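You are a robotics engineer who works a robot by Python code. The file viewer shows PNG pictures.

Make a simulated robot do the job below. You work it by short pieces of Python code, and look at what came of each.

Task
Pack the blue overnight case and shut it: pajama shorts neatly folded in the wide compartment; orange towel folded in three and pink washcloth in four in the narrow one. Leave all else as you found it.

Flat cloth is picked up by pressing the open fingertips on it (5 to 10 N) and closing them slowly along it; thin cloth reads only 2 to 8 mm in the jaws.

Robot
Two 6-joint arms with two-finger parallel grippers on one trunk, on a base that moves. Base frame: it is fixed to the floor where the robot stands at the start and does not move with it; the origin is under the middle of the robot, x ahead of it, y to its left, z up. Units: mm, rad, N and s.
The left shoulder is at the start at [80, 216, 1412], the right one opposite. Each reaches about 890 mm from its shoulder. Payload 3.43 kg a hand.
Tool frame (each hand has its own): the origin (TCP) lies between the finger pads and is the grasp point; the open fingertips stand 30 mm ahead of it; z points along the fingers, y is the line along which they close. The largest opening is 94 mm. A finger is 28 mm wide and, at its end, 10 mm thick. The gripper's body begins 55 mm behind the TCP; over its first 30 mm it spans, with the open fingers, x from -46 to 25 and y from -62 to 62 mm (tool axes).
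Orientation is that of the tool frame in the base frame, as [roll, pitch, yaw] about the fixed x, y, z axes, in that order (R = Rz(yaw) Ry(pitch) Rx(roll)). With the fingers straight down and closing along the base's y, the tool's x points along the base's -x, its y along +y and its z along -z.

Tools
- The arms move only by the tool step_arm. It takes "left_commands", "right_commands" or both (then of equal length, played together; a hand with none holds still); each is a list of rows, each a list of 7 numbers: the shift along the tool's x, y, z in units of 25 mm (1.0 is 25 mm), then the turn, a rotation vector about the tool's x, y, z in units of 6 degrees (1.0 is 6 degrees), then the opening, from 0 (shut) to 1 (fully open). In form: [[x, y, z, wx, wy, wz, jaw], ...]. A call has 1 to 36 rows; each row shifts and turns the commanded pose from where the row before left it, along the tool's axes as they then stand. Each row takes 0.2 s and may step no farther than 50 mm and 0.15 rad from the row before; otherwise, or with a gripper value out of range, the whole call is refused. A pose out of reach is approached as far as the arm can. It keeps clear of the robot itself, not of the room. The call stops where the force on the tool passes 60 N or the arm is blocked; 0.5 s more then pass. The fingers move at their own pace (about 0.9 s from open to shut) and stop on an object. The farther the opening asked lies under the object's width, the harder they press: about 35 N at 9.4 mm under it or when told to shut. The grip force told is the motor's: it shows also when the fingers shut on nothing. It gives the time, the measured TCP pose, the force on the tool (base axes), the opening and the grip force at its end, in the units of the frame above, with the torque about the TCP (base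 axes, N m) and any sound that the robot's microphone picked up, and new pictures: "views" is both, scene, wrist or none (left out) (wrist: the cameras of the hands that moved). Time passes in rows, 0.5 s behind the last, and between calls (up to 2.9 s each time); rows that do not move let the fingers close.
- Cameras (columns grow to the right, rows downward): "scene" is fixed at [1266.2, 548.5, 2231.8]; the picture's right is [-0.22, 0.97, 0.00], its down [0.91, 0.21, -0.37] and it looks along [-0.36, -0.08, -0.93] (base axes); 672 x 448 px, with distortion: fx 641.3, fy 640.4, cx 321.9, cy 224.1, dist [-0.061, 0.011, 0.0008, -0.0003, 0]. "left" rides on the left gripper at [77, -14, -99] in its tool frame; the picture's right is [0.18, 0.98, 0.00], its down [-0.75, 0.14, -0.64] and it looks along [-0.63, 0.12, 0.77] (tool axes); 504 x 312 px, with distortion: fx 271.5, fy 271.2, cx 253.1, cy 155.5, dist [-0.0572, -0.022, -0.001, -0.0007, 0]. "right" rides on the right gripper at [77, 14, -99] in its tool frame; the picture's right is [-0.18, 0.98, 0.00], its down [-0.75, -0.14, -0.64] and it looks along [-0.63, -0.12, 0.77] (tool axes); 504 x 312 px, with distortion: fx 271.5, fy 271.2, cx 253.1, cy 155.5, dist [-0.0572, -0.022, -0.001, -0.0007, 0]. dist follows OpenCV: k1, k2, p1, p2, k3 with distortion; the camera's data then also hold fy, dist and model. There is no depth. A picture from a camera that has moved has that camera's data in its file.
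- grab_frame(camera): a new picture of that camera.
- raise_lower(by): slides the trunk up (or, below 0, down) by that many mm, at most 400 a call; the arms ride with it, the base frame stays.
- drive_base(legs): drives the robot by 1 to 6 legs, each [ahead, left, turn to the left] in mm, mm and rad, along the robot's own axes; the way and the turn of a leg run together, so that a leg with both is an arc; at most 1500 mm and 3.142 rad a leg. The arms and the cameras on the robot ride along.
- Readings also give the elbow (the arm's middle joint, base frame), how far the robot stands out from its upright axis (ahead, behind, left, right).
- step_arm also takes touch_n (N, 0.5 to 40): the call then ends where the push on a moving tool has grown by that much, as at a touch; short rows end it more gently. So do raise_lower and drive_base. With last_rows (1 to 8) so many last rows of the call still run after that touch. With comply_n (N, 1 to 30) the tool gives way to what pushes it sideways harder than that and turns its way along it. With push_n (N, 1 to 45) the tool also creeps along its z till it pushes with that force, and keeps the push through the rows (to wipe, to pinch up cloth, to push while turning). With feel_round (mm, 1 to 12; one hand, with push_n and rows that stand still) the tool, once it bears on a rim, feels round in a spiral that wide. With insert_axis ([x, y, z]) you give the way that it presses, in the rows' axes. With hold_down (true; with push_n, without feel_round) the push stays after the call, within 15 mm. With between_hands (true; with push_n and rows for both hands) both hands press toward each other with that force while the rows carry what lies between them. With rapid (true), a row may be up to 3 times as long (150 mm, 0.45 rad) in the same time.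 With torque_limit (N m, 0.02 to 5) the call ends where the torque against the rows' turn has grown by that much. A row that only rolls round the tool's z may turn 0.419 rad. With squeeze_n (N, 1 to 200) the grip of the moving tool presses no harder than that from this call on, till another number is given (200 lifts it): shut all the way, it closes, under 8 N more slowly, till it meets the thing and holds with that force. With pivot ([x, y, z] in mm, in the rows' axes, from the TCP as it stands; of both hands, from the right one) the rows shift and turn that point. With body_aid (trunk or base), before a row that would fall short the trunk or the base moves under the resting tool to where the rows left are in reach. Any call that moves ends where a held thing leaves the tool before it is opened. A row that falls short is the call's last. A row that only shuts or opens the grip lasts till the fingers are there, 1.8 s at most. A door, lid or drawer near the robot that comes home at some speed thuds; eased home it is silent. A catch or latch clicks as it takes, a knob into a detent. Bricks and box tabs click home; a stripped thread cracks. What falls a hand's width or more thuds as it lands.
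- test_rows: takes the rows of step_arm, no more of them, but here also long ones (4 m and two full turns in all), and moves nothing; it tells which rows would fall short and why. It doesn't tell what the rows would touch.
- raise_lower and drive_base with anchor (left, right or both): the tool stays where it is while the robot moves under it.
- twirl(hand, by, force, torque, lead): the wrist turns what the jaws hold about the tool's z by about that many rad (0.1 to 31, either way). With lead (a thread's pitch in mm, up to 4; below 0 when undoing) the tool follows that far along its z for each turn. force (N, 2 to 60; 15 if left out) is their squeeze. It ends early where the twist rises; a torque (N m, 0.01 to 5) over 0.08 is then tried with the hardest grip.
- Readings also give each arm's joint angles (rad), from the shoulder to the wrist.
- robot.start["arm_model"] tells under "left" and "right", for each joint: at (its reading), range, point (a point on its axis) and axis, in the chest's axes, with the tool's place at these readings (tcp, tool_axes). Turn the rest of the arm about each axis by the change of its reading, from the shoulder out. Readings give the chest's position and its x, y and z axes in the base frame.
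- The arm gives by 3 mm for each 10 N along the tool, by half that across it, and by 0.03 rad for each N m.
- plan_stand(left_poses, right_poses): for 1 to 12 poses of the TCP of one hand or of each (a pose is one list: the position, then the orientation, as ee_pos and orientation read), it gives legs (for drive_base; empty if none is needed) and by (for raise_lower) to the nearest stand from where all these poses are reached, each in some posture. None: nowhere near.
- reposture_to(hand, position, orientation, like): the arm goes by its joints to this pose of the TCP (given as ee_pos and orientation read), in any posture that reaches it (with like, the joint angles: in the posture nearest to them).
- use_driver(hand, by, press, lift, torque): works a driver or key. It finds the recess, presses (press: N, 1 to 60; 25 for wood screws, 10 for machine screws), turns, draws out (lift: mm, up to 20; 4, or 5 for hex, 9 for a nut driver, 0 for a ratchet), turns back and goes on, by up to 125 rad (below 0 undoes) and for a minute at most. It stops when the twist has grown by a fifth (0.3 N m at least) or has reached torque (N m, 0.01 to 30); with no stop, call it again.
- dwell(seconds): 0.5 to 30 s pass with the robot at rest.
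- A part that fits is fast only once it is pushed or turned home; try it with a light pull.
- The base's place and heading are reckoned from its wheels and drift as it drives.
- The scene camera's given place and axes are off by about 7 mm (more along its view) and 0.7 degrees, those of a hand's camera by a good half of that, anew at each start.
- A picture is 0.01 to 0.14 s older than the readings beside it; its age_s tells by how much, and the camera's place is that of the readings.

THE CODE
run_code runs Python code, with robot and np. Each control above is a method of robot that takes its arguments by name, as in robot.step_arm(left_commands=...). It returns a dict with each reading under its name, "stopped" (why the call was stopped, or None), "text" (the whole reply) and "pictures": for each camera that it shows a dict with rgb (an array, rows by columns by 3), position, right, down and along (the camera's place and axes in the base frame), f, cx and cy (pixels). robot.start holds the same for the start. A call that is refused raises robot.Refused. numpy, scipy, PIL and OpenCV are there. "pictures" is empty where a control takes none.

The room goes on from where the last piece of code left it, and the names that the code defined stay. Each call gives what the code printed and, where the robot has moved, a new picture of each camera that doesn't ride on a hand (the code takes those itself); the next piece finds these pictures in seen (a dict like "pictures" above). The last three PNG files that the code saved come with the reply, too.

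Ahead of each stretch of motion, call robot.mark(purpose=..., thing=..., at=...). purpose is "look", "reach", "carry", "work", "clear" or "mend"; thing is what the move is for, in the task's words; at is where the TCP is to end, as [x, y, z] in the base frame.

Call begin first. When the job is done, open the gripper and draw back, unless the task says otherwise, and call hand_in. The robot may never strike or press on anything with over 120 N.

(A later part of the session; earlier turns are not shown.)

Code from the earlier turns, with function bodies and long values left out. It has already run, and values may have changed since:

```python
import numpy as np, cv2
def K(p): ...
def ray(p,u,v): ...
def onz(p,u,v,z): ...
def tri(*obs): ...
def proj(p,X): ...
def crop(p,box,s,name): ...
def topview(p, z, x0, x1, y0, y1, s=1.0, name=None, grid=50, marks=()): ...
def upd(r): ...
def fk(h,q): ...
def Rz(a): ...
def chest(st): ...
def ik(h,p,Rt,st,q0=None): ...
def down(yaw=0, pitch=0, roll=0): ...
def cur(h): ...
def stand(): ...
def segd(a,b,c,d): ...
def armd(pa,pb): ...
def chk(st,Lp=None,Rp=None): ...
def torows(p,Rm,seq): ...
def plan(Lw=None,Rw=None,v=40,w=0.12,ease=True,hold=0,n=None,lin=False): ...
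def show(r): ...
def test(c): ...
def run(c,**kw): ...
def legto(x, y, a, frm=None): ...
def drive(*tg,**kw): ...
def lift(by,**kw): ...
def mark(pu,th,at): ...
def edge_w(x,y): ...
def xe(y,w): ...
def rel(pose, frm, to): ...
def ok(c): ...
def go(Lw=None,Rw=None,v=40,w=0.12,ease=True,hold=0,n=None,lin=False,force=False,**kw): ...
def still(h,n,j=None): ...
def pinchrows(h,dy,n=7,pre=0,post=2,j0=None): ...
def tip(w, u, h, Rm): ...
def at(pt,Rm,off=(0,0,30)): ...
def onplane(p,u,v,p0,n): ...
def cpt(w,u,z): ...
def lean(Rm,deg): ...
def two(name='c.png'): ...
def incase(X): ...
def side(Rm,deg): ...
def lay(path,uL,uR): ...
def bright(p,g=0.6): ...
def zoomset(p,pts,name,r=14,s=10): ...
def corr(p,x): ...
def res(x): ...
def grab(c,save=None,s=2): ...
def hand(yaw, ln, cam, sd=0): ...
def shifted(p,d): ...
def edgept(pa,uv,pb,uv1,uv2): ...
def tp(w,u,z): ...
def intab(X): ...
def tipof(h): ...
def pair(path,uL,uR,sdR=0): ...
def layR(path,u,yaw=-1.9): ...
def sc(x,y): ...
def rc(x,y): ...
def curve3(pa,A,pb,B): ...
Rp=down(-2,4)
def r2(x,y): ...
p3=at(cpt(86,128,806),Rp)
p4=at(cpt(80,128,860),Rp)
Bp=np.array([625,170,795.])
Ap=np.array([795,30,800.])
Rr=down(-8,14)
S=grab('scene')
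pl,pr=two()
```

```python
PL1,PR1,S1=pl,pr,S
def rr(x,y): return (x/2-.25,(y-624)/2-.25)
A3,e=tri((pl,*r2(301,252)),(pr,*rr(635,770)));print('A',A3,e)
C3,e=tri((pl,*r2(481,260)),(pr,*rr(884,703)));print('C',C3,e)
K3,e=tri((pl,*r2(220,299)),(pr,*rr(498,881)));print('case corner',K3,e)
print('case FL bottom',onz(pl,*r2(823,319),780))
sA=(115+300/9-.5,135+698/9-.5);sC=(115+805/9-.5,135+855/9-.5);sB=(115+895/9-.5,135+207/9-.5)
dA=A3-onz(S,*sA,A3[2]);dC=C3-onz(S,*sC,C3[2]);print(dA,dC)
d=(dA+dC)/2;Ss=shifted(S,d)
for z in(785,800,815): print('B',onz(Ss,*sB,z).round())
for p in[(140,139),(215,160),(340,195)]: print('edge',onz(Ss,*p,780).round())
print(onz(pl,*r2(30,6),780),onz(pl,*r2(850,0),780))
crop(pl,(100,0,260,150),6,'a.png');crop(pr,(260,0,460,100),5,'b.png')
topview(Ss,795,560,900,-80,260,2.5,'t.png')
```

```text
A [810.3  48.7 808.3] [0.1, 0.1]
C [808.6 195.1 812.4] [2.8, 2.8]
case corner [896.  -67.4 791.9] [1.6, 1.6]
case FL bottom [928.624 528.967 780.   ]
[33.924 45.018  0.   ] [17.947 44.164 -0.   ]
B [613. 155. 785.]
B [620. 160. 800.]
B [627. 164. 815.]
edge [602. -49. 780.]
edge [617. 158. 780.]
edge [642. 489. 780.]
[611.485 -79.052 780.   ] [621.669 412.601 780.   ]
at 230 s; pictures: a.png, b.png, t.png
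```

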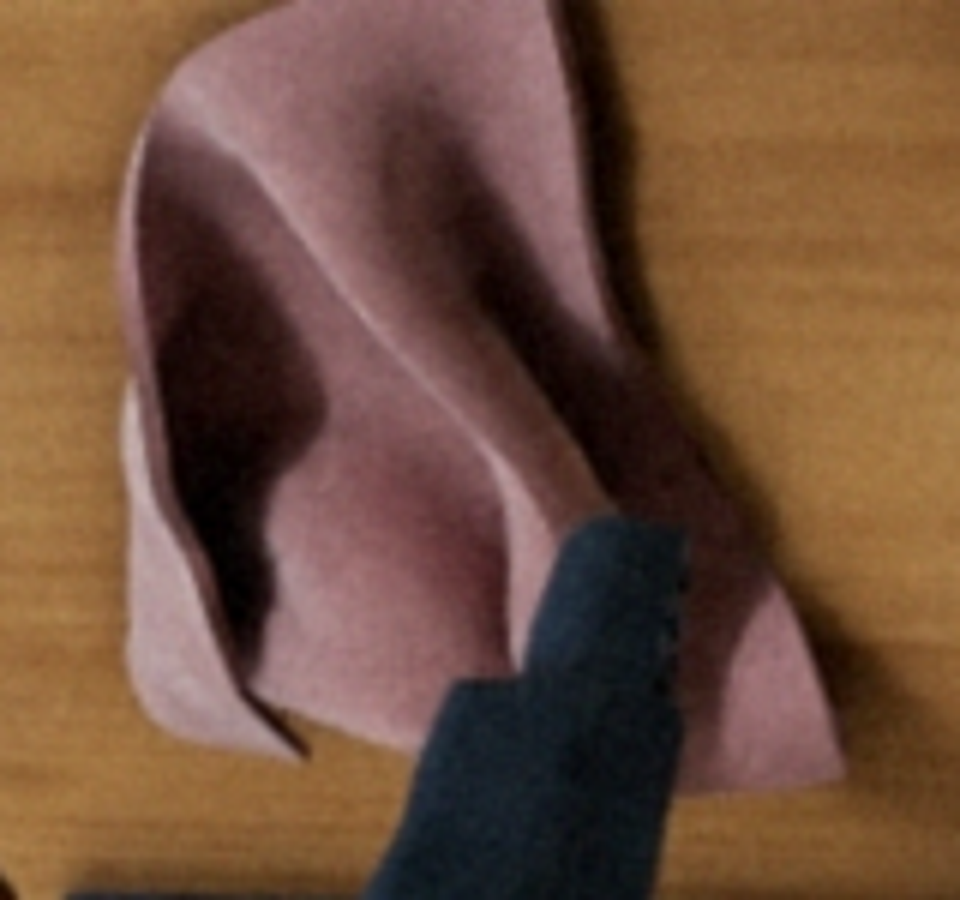

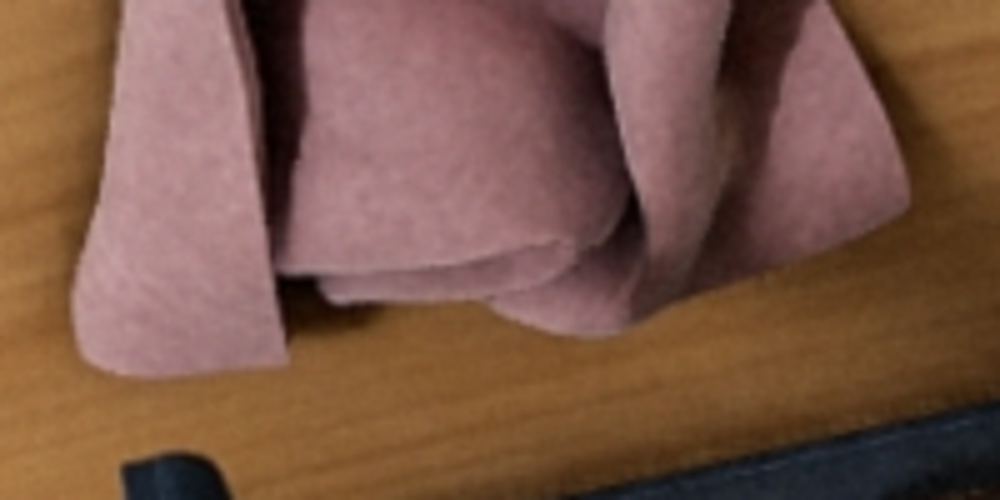

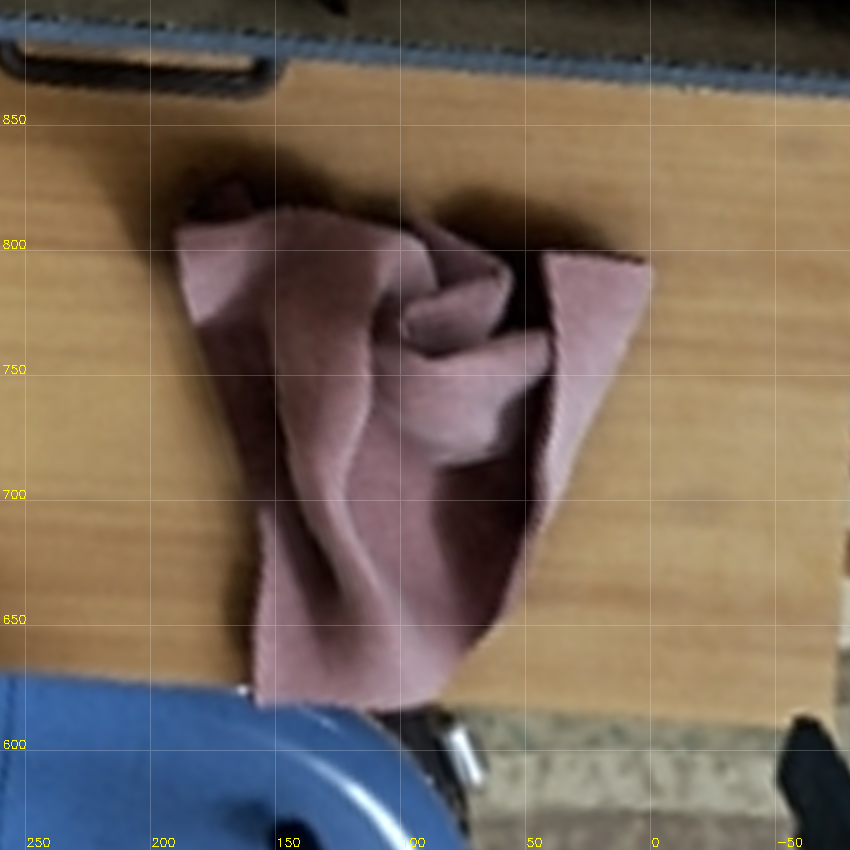

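```python
st=stand()
for cz in(1320,1360,1400):
    s_=st[:3]+[cz];print(cz)
    RL=hand(-15,60,1);RR=down(-5,12,-30)
    chk(s_,(at([636,146,797],RL),RL),(at([797,35,797],RR),RR))
    for x,z,ln in[(700,1080,60),(700,1080,80),(850,900,60),(660,805,55),(660,805,65)]:
        a=hand(-4,ln,1);b=hand(-4,ln,-1);print(' ',x,z,ln)
        chk(s_,(at([x+8,215,z],a),a),(at([x-8,-25,z],b),b))
```

```text
1320
   left err 0.0 [-0.57 -0.34  0.    1.87 -0.6  -0.6   2.28] elbow [186. 387. 964.]
   right err 0.0 [-0.5   0.82  0.    0.54 -0.55 -1.49  0.66] elbow [ 491.   28. 1098.]
   gap 198
  700 1080 60
   left err 0.0 [-0.34  0.06  0.    2.47 -0.29 -1.51  1.76] elbow [309. 312. 959.]
   right err 0.0 [-0.38  0.07  0.    2.46 -0.33 -1.52  1.79] elbow [286. -76. 959.]
   gap 241
  700 1080 80
   left err 0.0 [-0.37 -0.18  0.    2.41 -0.47 -0.9   1.94] elbow [230. 347. 955.]
   right err 0.0 [-0.42 -0.17  0.    2.4  -0.53 -0.93  1.99] elbow [ 205. -104.  955.]
   gap 241
  850 900 60
   left err 0.0 [-0.2   0.17  0.    1.67 -0.23 -0.82  1.82] elbow [350. 310. 967.]
   right err 0.0 [-0.27  0.19  0.    1.65 -0.32 -0.83  1.93] elbow [329. -74. 969.]
   gap 241
  660 805 55
   left err 0.0 [-0.39 -0.31  0.    1.92 -0.46 -0.75  2.15] elbow [189. 367. 961.]
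   right err 0.0 [-0.41 -0.3   0.    1.92 -0.5  -0.77  2.19] elbow [ 160. -120.  961.]
   gap 241
  660 805 65
   left err 0.0 [-0.42 -0.35  0.    1.84 -0.79 -0.54  2.47] elbow [178. 376. 965.]
   right err 0.0 [-0.45 -0.34  0.    1.84 -0.83 -0.57  2.52] elbow [ 148. -127.  964.]
   gap 241
1360
   left err 0.0 [-0.57 -0.32  0.    1.73 -0.72 -0.5   2.42] elbow [ 192.  382. 1002.]
   right err 7.9 [-0.5   0.92  0.    0.22 -0.57 -1.27  0.78] elbow [ 509.   36. 1168.]
   gap 195
  700 1080 60
   left err 0.0 [-0.34 -0.04  0.    2.41 -0.29 -1.36  1.8 ] elbow [277. 326. 995.]
   right err 0.0 [-0.38 -0.03  0.    2.4  -0.34 -1.37  1.84] elbow [254. -87. 995.]
   gap 241
  700 1080 80
   left err 0.0 [-0.37 -0.24  0.    2.32 -0.53 -0.77  2.04] elbow [210. 356. 997.]
   right err 0.0 [-0.42 -0.23  0.    2.31 -0.6  -0.8   2.09] elbow [ 185. -111.  997.]
   gap 241
  850 900 60
   left err 0.0 [-0.2   0.16  0.    1.56 -0.26 -0.7   1.86] elbow [ 346.  311. 1006.]
   right err 0.0 [-0.27  0.18  0.    1.54 -0.36 -0.72  1.99] elbow [ 326.  -75. 1008.]
   gap 241
  660 805 55
   left err 0.0 [-0.39 -0.29  0.    1.79 -0.53 -0.64  2.24] elbow [ 193.  365. 1000.]
   right err 0.0 [-0.41 -0.29  0.    1.78 -0.57 -0.66  2.29] elbow [ 165. -118. 1000.]
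   gap 241
  660 805 65
   left err 0.0 [-0.42 -0.32  0.    1.69 -0.96 -0.46  2.67] elbow [ 186.  371. 1002.]
   right err 0.0 [-0.45 -0.31  0.    1.69 -0.99 -0.49  2.71] elbow [ 157. -124. 1002.]
   gap 241
1400
   left err 0.0 [-0.57 -0.28  0.    1.57 -0.9  -0.42  2.62] elbow [ 203.  374. 1040.]
   right err 24.0 [-0.49  0.86  0.    0.22 -0.58 -1.17  0.81] elbow [ 500.   30. 1191.]
   gap 191
  700 1080 60
   left err 0.0 [-0.34 -0.11  0.    2.34 -0.31 -1.22  1.85] elbow [ 252.  336. 1034.]
   right err 0.0 [-0.38 -0.1   0.    2.33 -0.35 -1.23  1.89] elbow [ 228.  -95. 1034.]
   gap 241
  700 1080 80
   left err 0.0 [-0.37 -0.28  0.    2.22 -0.62 -0.66  2.15] elbow [ 197.  362. 1040.]
   right err 0.0 [-0.42 -0.27  0.    2.21 -0.69 -0.69  2.22] elbow [ 171. -116. 1039.]
   gap 241
  850 900 60
   left err 0.0 [-0.2   0.16  0.    1.43 -0.3  -0.58  1.92] elbow [ 347.  311. 1046.]
   right err 0.0 [-0.27  0.18  0.    1.41 -0.42 -0.6   2.07] elbow [ 327.  -75. 1048.]
   gap 241
  660 805 55
   left err 0.0 [-0.39 -0.26  0.    1.64 -0.64 -0.54  2.36] elbow [ 202.  361. 1039.]
   right err 0.0 [-0.41 -0.26  0.    1.63 -0.67 -0.56  2.41] elbow [ 174. -115. 1038.]
   gap 241
  660 805 65
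   left err 0.0 [-0.42 -0.28  0.    1.53 -1.21 -0.4   2.93] elbow [ 199.  365. 1039.]
   right err 0.0 [-0.45 -0.27  0.    1.52 -1.22 -0.44  2.96] elbow [ 171. -118. 1039.]
   gap 241
at 230 s; pictures: none, as the robot has not moved
```

```python
RL=hand(-15,58,1);RR=down(-5,12,-30)
pL=at([580,168,955],RL);pR=at([790,72,985],RR)
mark('reach','pink washcloth',at([636,146,797],RL))
go(Lw=[(pL,RL,.36)],Rw=[(pR,RR,.36)],v=35,w=.14)
lift(-120)
S=grab('scene');pl,pr=two();print(tipof('left'),tipof('right'))
```

```text
left: [557.2, 175.2, 969.2] o[-2.131, -0.002, -1.829] F[2.3, 1.3, 2.2] w34.2 g0.1
right: [786.6, 88.0, 1008.4] o[-2.618, 0.206, 3.054] F[-1.0, -0.9, -1.2] w35.1 g0.1
stand [162.1, 125.2, -0.064] chest z 1440.4 t 234.0 stopped: None
  | left joints allow a turn about the tool's z of: [5.236, -0.698]
  | right joints allow a turn about the tool's z of: [2.269, -3.491]
left: [556.9, 176.2, 850.0] o[-2.131, -0.002, -1.829] F[0.2, 0.0, 2.2] w34.2 g0.1
right: [786.6, 88.3, 889.2] o[-2.618, 0.206, 3.054] F[-3.6, -0.8, 0.3] w35.1 g0.1
stand [162.1, 125.2, -0.064] chest z 1320.9 t 236.1 stopped: None
[581.464 169.68  834.059] [790.582  72.893 863.768]
at 236 s; pictures: scene, c.png
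```

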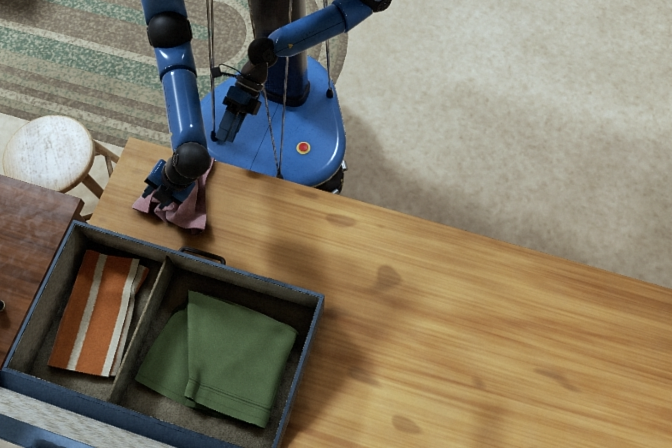

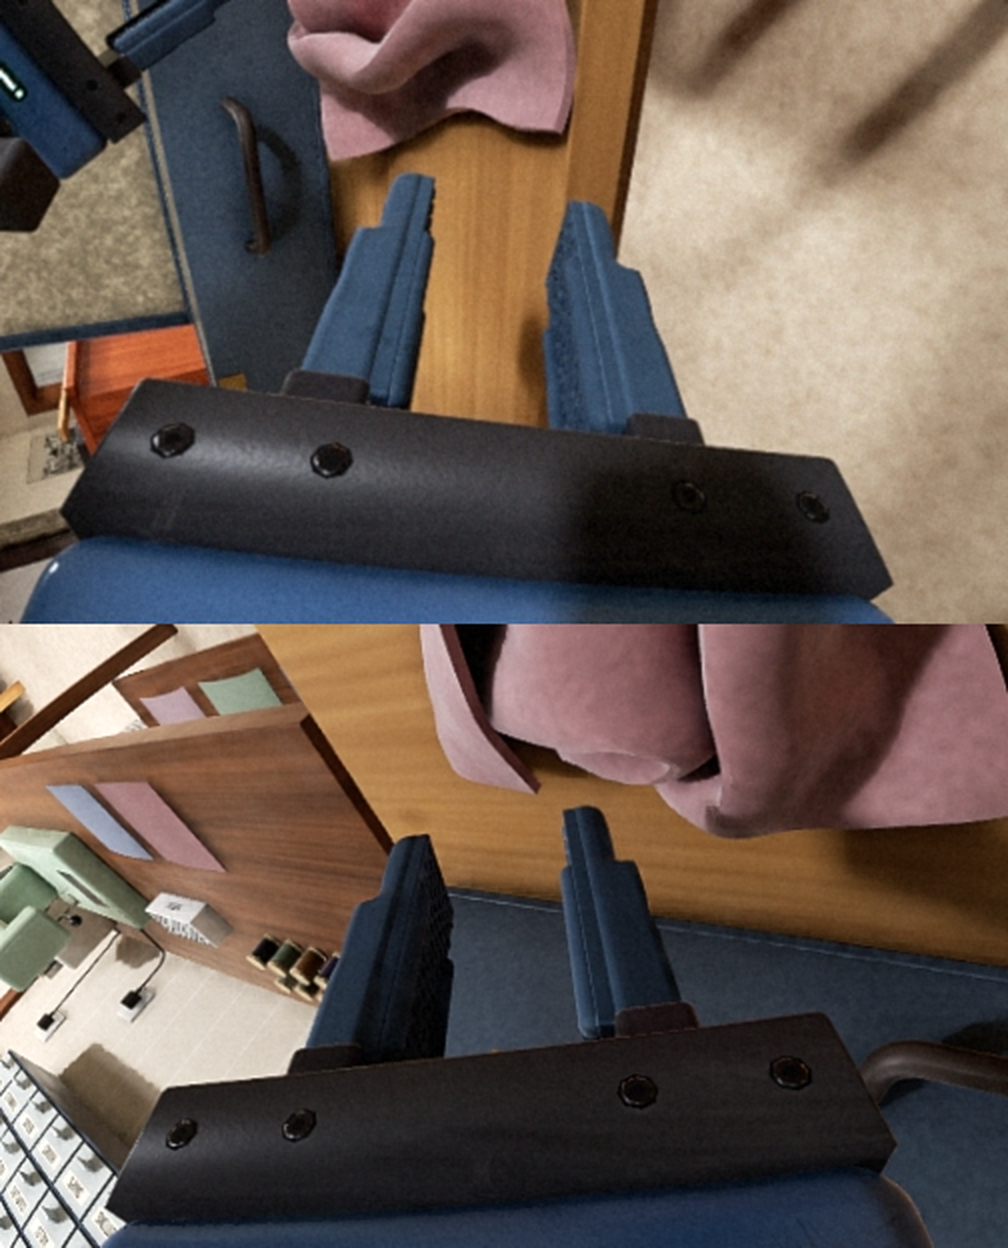

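```python
PL2,PR2=pl,pr
A3,e=tri((PR1,*rr(635,770)),(pr,*rr(538,793)),(PL1,*r2(301,252)));print('A',A3,e)
print('A2',tri((PR1,*rr(635,770)),(pr,*rr(538,793))))
print('C',tri((PL1,*r2(481,260)),(pl,*r2(331,161))),tri((PR1,*rr(884,703)),(pl,*r2(331,161))))
Ss=shifted(S1,[28,44,0])
print('B',tri((Ss,*sB),(pl,*r2(563,132))))
for p in[(580,40),(570,150),(566,200)]: print('edge',onz(pl,*r2(*p),780).round(1))
for z in(784,788,792,796): print(z,onz(pl,*r2(563,132),z).round(1))
print('case base',onz(pl,*r2(335,250),780),onz(pr,*rr(700,919),780))
crop(pl,(200,0,330,110),8,'a.png');crop(pr,(190,0,390,120),5,'b.png')
```

```text
A [810.2  48.7 808.2] [0.1, 0.4, 0.3]
A2 (array([810.2,  48.7, 807.9]), [0.2, 0.2])
C (array([814.5, 196.9, 809.4]), [1.8, 1.8]) (array([807.7, 196. , 809.8]), [1.1, 1.1])
B (array([614.9, 152.4, 783.4]), [1.8, 1.8])
edge [615.  120.8 780. ]
edge [615.  157.2 780. ]
edge [614.7 175.6 780. ]
784 [615.  150.7 784. ]
788 [610.2 149.7 788. ]
792 [605.4 148.7 792. ]
796 [600.6 147.7 796. ]
case base [926.376 303.225 780.   ] [906.812  91.356 780.   ]
at 236 s; pictures: a.png, b.png
```

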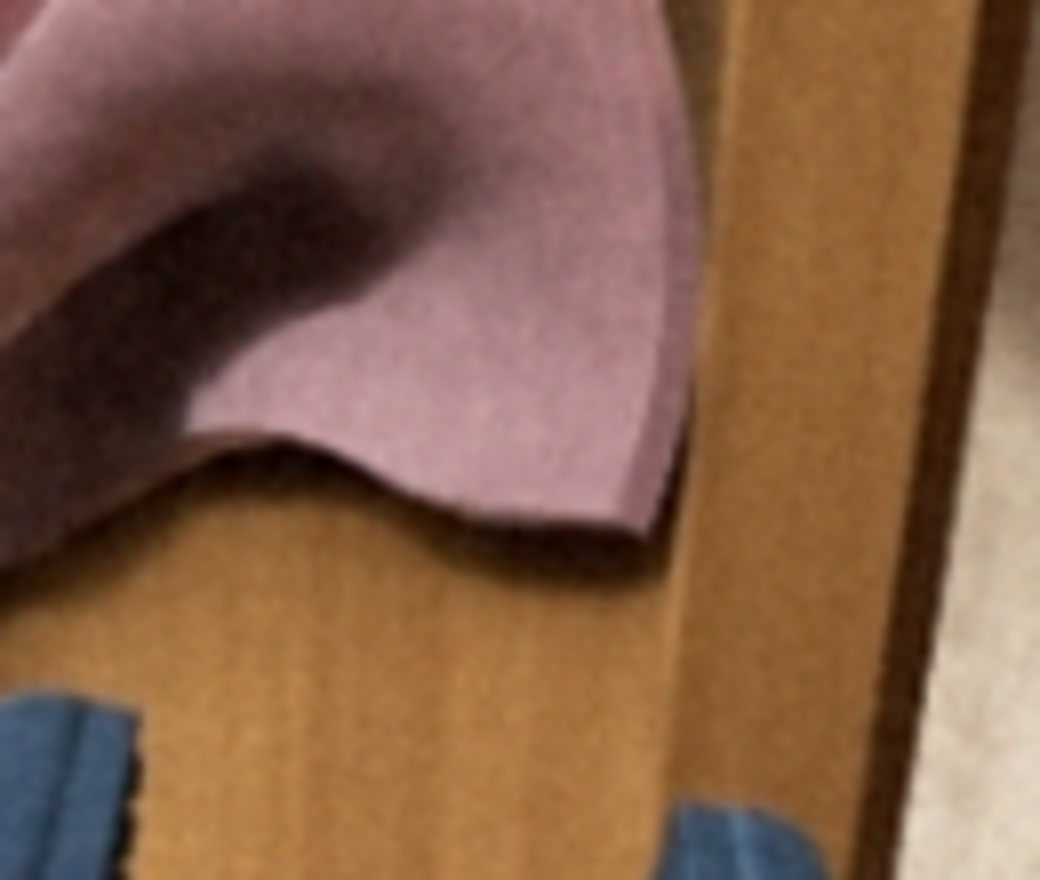

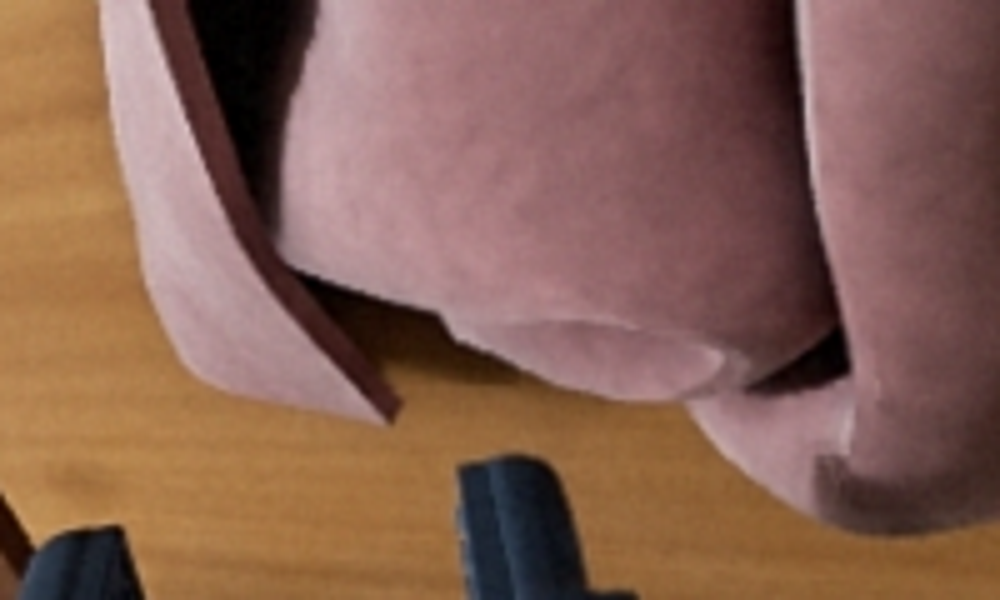

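```python
def b2(x,y): return (190+x/5-.5,y/5-.5)
def b1(x,y): return (260+x/5-.5,y/5-.5)
print('AB edge near A')
for X,e,i in curve3(PR1,[b1(*p) for p in[(288,362),(275,290),(262,200),(252,100),(240,20)]],PR2,[b2(*p) for p in[(392,422),(310,330),(245,255),(200,140),(150,0)]]): print(X,e,i)
print('AD edge')
for X,e,i in curve3(PR2,[b2(*p) for p in[(392,422),(320,408),(250,397),(200,378)]],PR1,[b1(*p) for p in[(288,362),(200,374),(120,377),(85,355),(72,300)]]): print(X,e,i)
print('hump tips',tri((PR1,*b1(275,270)),(PR2,*b2(275,255))),tri((PR1,*b1(325,297)),(PR2,*b2(450,335))))
def a2(x,y): return (200+x/8-.5,y/8-.5)
def s9(x,y): return (115+x/9-.5,135+y/9-.5)
Ss=shifted(S1,[24,42,0])
print('BA edge')
for X,e,i in curve3(PL2,[a2(*p) for p in[(615,518),(650,400),(665,250),(660,130),(640,0)]],Ss,[s9(*p) for p in[(895,207),(820,195),(740,168),(680,162),(630,180),(540,235)]]): print(X,e,i)
for p in[(300,100),(500,150),(640,175),(905,230),(1070,275)]: print(onz(Ss,*s9(*p),780).round(1))
```

```text
AB edge near A
[809.   48.6 808.4] 0.2 0
[779.7  47.4 819.2] 0.1 27
[755.2  47.6 821.5] 0.0 57
[737.6  48.7 819. ] 2.9 79
[731.3  48.7 814.7] 10.3 79
AD edge
[809.   48.6 808.4] 0.2 0
[807.3  35.7 807.5] 0.0 16
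[804.   24.4 808.8] 0.0 30
[804.2  10.6 803.2] 0.0 47
hump tips (array([774.9,  48.2, 818.2]), [0.3, 0.3]) (array([797.5,  60. , 803.2]), [0.4, 0.4])
BA edge
[613.7 148.9 789.7] 0.3 4
[613.  139.5 787.3] 0.1 10
[612.8 127.4 787.3] 0.3 19
[612.5 118.9 788.9] 0.3 25
[612.5 109.2 792. ] 0.2 33
[613.6 -25.7 780. ]
[616.3  35.7 780. ]
[615.2  77.3 780. ]
[615.3 156.  780. ]
[618.6 205.6 780. ]
at 236 s; pictures: none, as the robot has not moved
```

```python
RR=down(0,10,-38);RL=hand(-8,50,1)
def fing(c,Rm,W): return (np.array(c)+Rm[:,1]*W/2).round(1),(np.array(c)-Rm[:,1]*W/2).round(1)
cA=np.array([798,28,804.])
print(fing(cA,RR,32),RR[:,2].round(2),RR[:,0].round(2))
cB=np.array([622,139,782.]);print(fing(cB,RL,44))
chk(stand(),(at(cB,RL),RL),(at(cA,RR),RR))
pre=cA-RR[:,2]*34+RR[:,1]*5
print(pre,fing(pre,RR,32))
c=plan(Lw=[(at([603,145,812],RL),RL,.47),(at(cB,RL),RL,.47)],Rw=[(at(pre,RR),RR,.34),(at(cA,RR),RR,.34)],v=12)
print(ok(c))
```

```text
(array([799.7,  40.6, 794.3]), array([796.3,  15.4, 813.7])) [ 0.14 -0.62 -0.78] [-0.98  0.   -0.17]
(array([608. , 141. , 765.1]), array([636. , 137. , 798.9]))
   left err 0.0 [-0.67 -0.28  0.    1.88 -0.58 -0.91  2.36] elbow [208. 379. 960.]
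   right err 2.0 [-0.53  0.96  0.    0.22 -0.67 -1.41  0.71] elbow [ 513.   47. 1142.]
   gap 208
[793.882  52.873 827.354] (array([795.6,  65.5, 817.7]), array([792.2,  40.3, 837.1]))
True
at 236 s; pictures: scene
```

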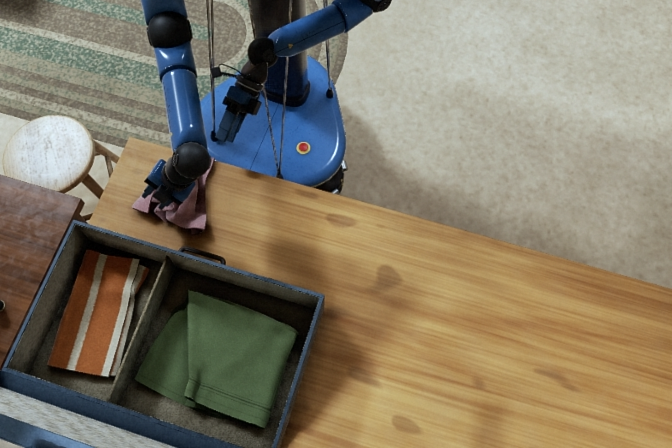

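```python
RR=down(0,14,-38)
cA=np.array([801,28,804.]);pre=cA-RR[:,2]*34+RR[:,1]*5
mark('reach','pink washcloth',at(cA,RR))
go(Lw=[(at([608,145,808],RL),RL,.47),(at(cB,RL),RL,.47)],Rw=[(at(pre,RR),RR,.34),(at(cA,RR),RR,.34)],v=12)
pl,pr=two();print(tipof('left'),tipof('right'))
```

```text
left: [598.7, 141.3, 800.4] o[-2.269, -0.003, -1.712] F[0.7, 1.7, 3.6] w44.3 g0.0
right: [795.6, 45.8, 826.1] o[-2.475, 0.241, -3.14] F[-4.4, 0.2, -0.8] w32.1 g0.1
stand [162.1, 125.2, -0.064] chest z 1320.9 t 238.2 stopped: None
  | left joints allow a turn about the tool's z of: [5.411, -0.524]
  | right joints allow a turn about the tool's z of: [2.269, -3.84]
[621.443 138.009 781.115] [801.257  27.26  803.203]
at 238 s; pictures: scene, c.png
```

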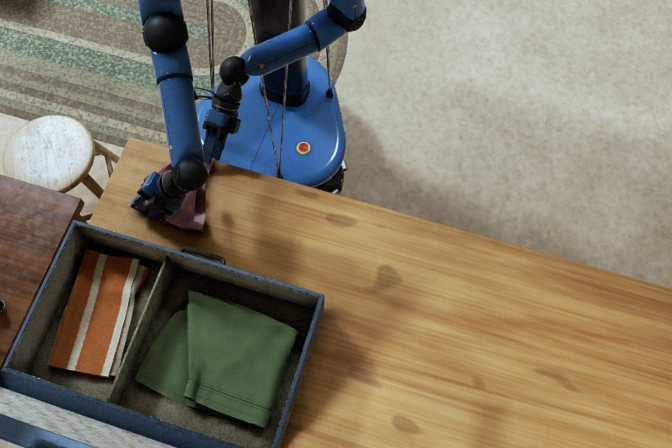

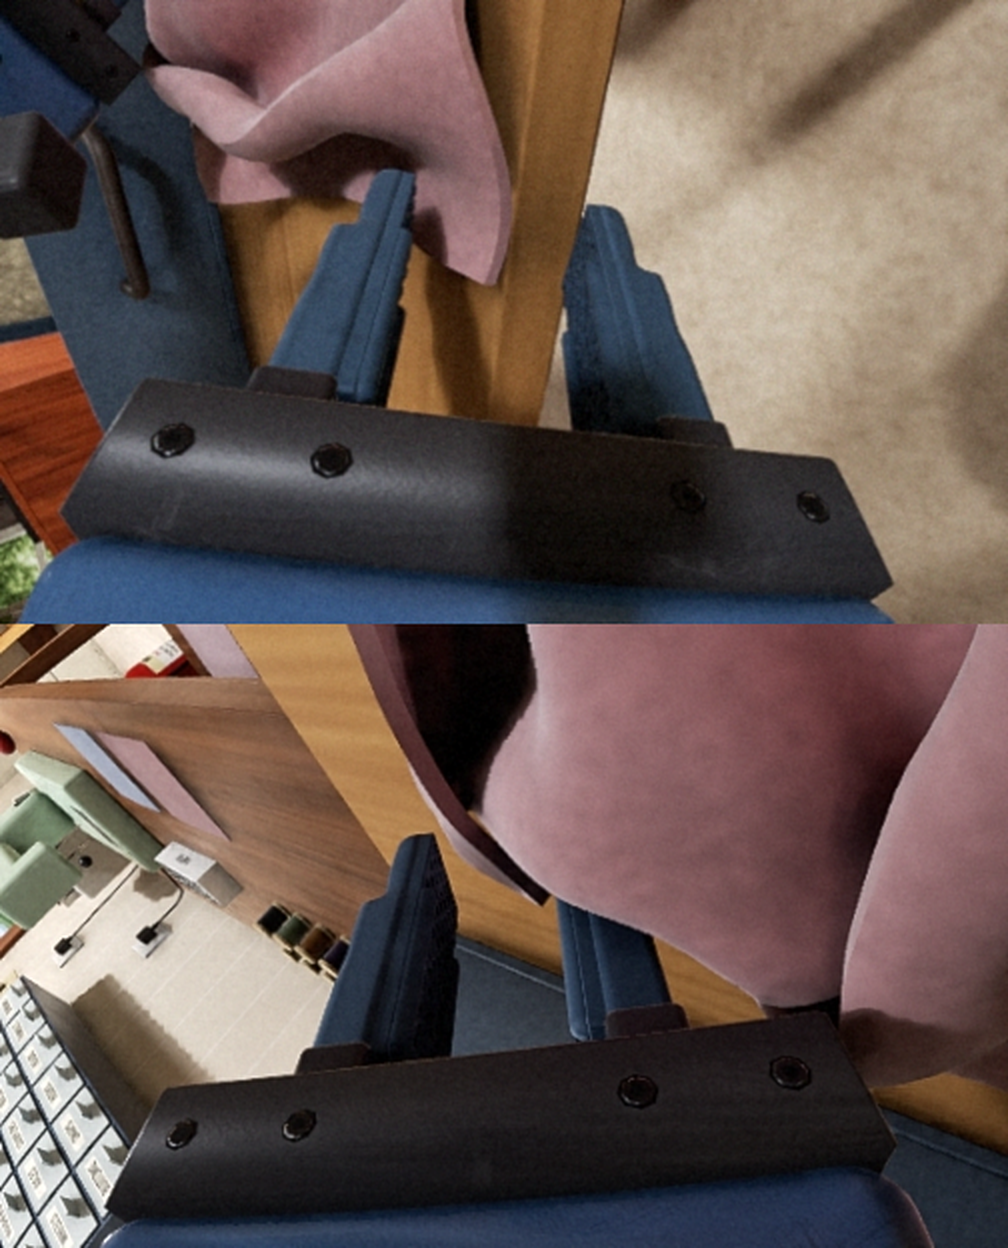

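```python
PL3,PR3=pl,pr
def intool(h,X):
    p,Rm=cur(h);return (Rm.T@(np.array(X)-p)).round(1)
X,e=tri((PR2,*rr(538,793)),(pr,*rr(545,903)));print('A',X,e,intool('right',X))
print('A old proj',proj(pr,[810,48.7,808])*2+[0,624],intool('right',[810,48.7,808]))
for q in([779.7,47.4,819.2],[774.9,48.2,818.2],[797.5,60,803.2],[804,24.4,808.8],[804,10.6,803.2]): print(q,(proj(pr,q)*2+[0,624]).round(),intool('right',q))
X,e=tri((PL2,*a2(615,518)),(pl,*r2(485,284)));print('B top',X,e,intool('left',X))
X,e=tri((PL2,*a2(648,535)),(pl,*r2(495,286)));print('B bot',X,e,intool('left',X))
for p in[(522,20),(512,200),(503,380)]: print('edge',onz(pl,*r2(*p),780).round(1))
crop(bright(pr,.7),(170,60,370,220),5,'b.png');crop(pl,(170,50,320,200),6,'a.png')
```

```text
A [811.8  42.3 804.9] [3.7, 3.7] [-10.7  12.3  21.4]
A old proj [[569.737 916.194]] [-9.7 15.3 14.7]
[779.7, 47.4, 819.2] [[506. 866.]] [17.1  3.1  1.3]
[774.9, 48.2, 818.2] [[504. 848.]] [22.   3.6  0.6]
[797.5, 60, 803.2] [[607. 882.]] [ 3.6 25.2  9.1]
[804, 24.4, 808.8] [[491. 882.]] [-4.  -5.2 28. ]
[804, 10.6, 803.2] [[467. 858.]] [ -2.6 -12.7  40.8]
B top [615.9 149.6 787.5] [0.3, 0.3] [-10.7  -0.3  20.4]
B bot [615.4 151.1 784. ] [0.2, 0.2] [-12.1   2.8  22.1]
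edge [619.   84.7 780. ]
edge [616.2 126.7 780. ]
edge [611.7 185.  780. ]
at 238 s; pictures: b.png, a.png
```

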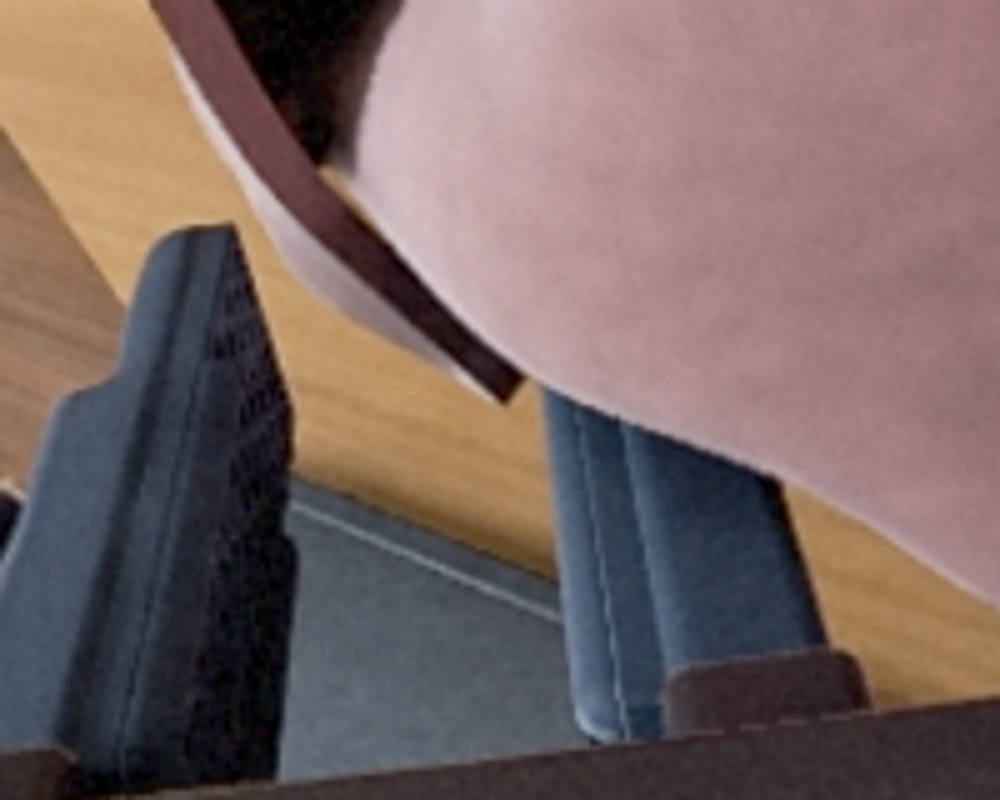

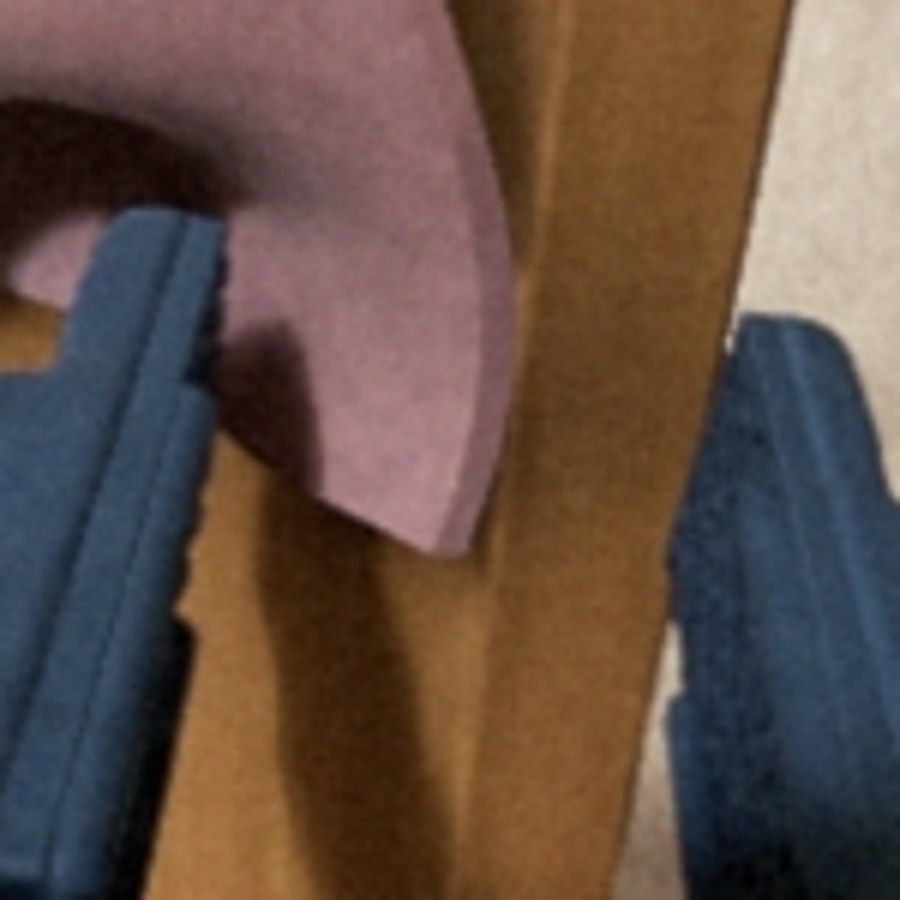

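```python
c1=np.array([622.5,138.5,766.5]);c2=np.array([602.5,139.5,766.0])
print(fing(c1,RL,44),fing(c2,RL,44))
cA2=cA+np.array([0,-3,-1.5])
mark('work','pink washcloth',at(c2,RL))
pLc,_=cur('left');pRc,_=cur('right')
Ls=[(at(c1+[0,0,8],RL),RL,.47),(at(c1+[0,0,2],RL),RL,.47),(at(c1,RL),RL,.47),(at(c1,RL),RL,.47)]+[(at(c1+(c2-c1)*t,RL),RL,.47) for t in(.2,.5,.8,1)]
Rs=[(at(cA+(cA2-cA)*min(1,t),RR),RR,j) for t,j in[(.5,.34),(1,.25),(1,.15),(1,0),(1,0),(1,0),(1,0),(1,0)]]
c=dict(left_commands=torows(*cur('left'),Ls),right_commands=torows(*cur('right'),Rs))
print(ok(c));run(c)
pl,pr=two();print(tipof('left'),tipof('right'))
```

```text
(array([608.5, 140.5, 749.6]), array([636.5, 136.5, 783.4])) (array([588.5, 141.5, 749.1]), array([616.5, 137.5, 782.9]))
True
left: [579.4, 142.5, 786.0] o[-2.271, 0.005, -1.712] F[3.9, 1.0, 3.8] w44.5 g1.0
right: [795.2, 44.2, 825.3] o[-2.478, 0.251, 3.135] F[-3.6, -0.5, -2.4] w5.7 g5.1
stand [162.1, 125.2, -0.064] chest z 1320.9 t 245.5 stopped: None
  | left joints allow a turn about the tool's z of: [5.411, -0.524]
  | right joints allow a turn about the tool's z of: [2.269, -3.665]
[602.127 139.367 766.669] [800.948  25.683 802.407]
at 245 s; pictures: scene, c.png
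```

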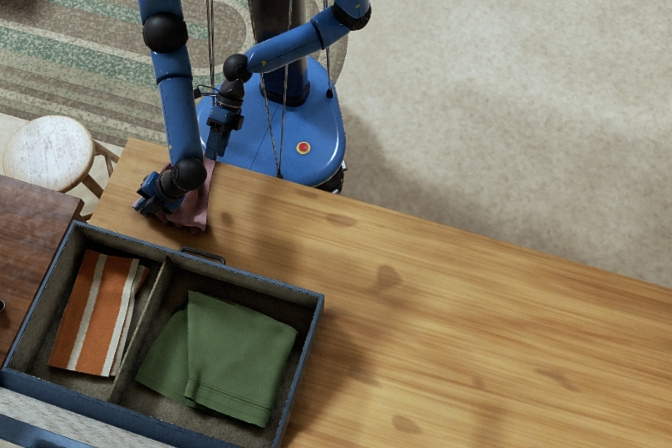

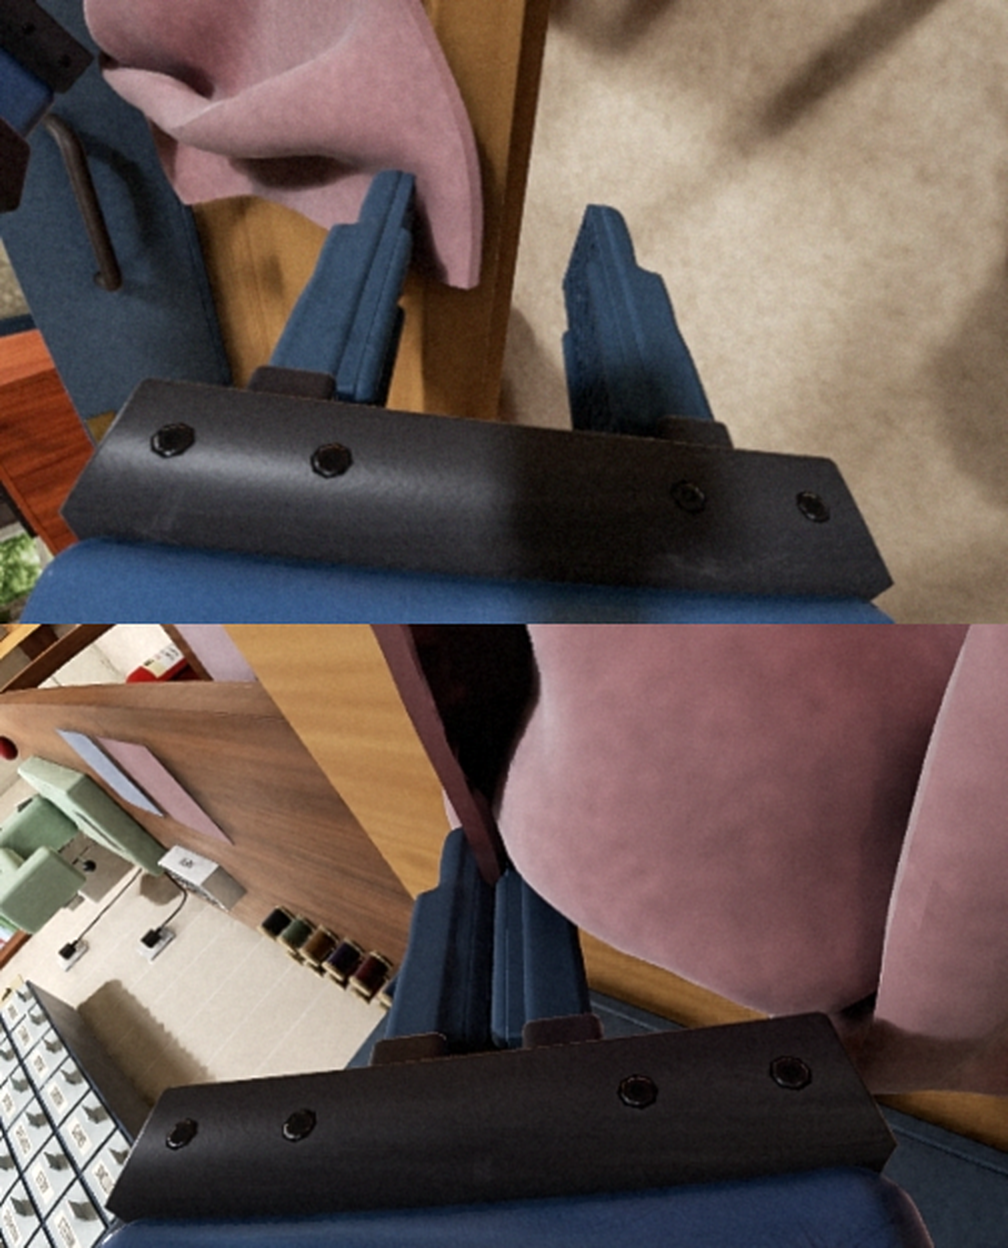

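```python
c3=np.array([612.5,139,787.5])
mark('work','pink washcloth',at(c3,RL))
Ls=[(at(c2+[0,0,5],RL),RL,.47),(at(c2+(c3-c2)*.55+[0,0,2],RL),RL,.33),(at(c2+(c3-c2)*.85+[0,0,1],RL),RL,.2),(at(c3,RL),RL,.12)]+[(at(c3,RL),RL,0)]*4
c=dict(left_commands=torows(*cur('left'),Ls))
print(ok(c));run(c)
pl,pr=two();print(tipof('left'),tipof('right'))
```

```text
True
left: [590.3, 142.5, 806.8] o[-2.272, -0.003, -1.714] F[1.3, 0.3, 2.2] w2.7 g35.1
right: [795.3, 44.1, 825.2] o[-2.478, 0.25, 3.135] F[-3.6, -0.5, -2.3] w5.5 g5.0
stand [162.1, 125.2, -0.064] chest z 1320.9 t 247.7 stopped: None
  | left_mean force: [1.38, 0.27, 2.1]
  | right_mean force: [-3.56, -0.48, -2.32]
  | left joints allow a turn about the tool's z of: [5.411, -0.524]
[612.979 139.171 787.446] [801.025  25.583 802.301]
at 248 s; pictures: scene, c.png
```

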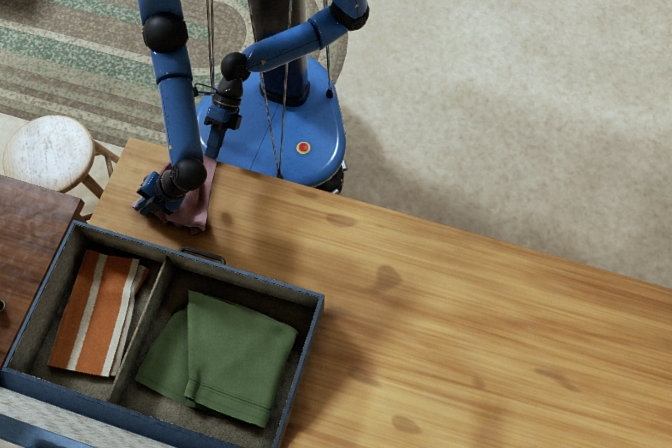

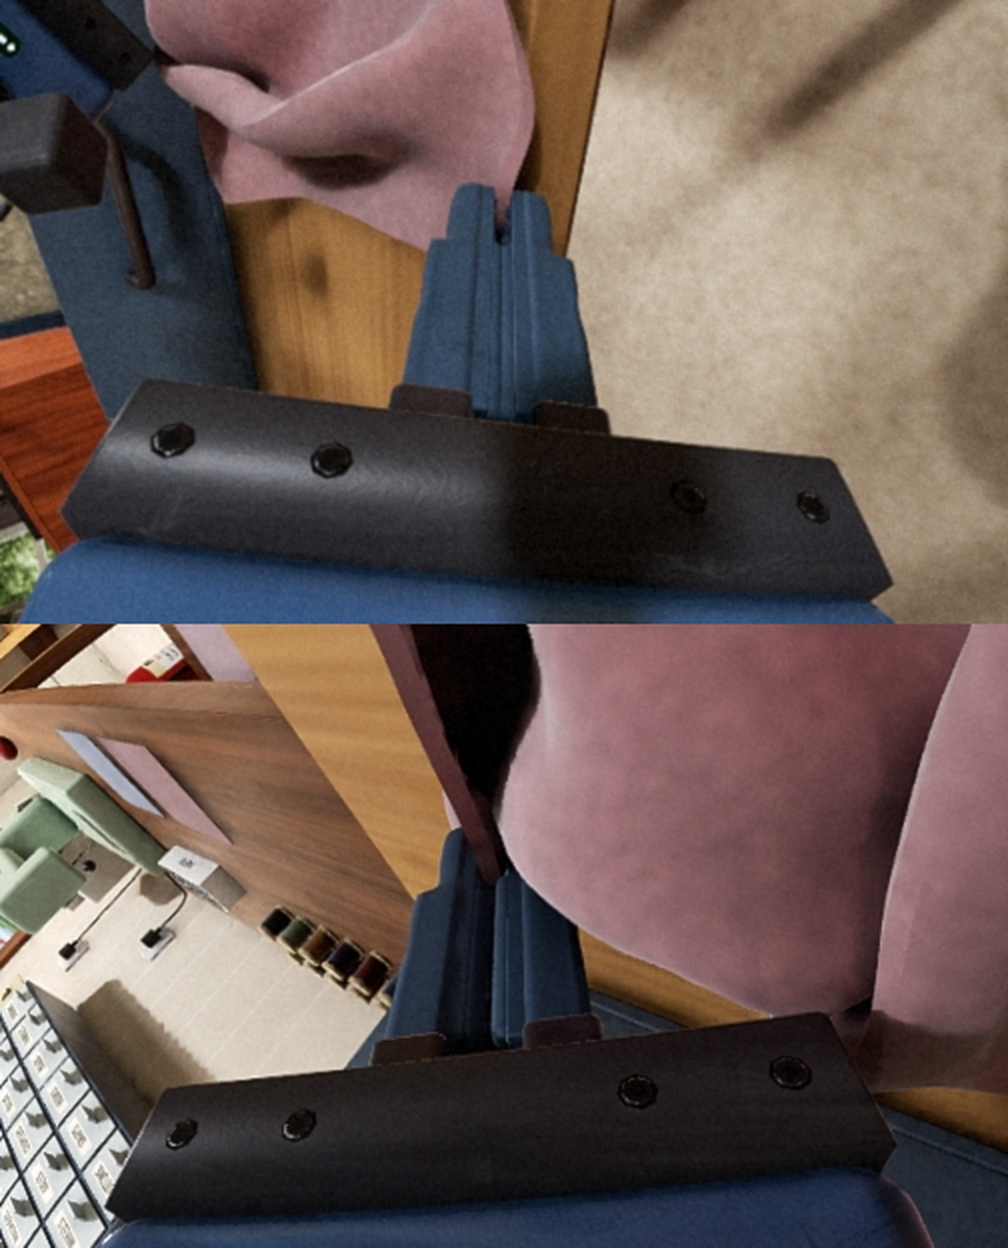

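```python
r=run(dict(right_commands=still('right',3,0)),squeeze_n=200)
pr=grab('right','r.png')
```

```text
left: [590.3, 142.5, 806.7] o[-2.272, -0.003, -1.714] F[1.4, 0.2, 2.0] w2.7 g35.0
right: [795.3, 44.1, 825.2] o[-2.478, 0.25, 3.135] F[-3.5, -0.5, -2.3] w5.5 g4.7
stand [162.1, 125.2, -0.064] chest z 1320.9 t 248.4 stopped: None
  | left_mean force: [1.39, 0.3, 2.12]
  | right_mean force: [-3.57, -0.48, -2.31]
  | right joints allow a turn about the tool's z of: [2.269, -3.665]
at 248 s; pictures: scene, r.png
```

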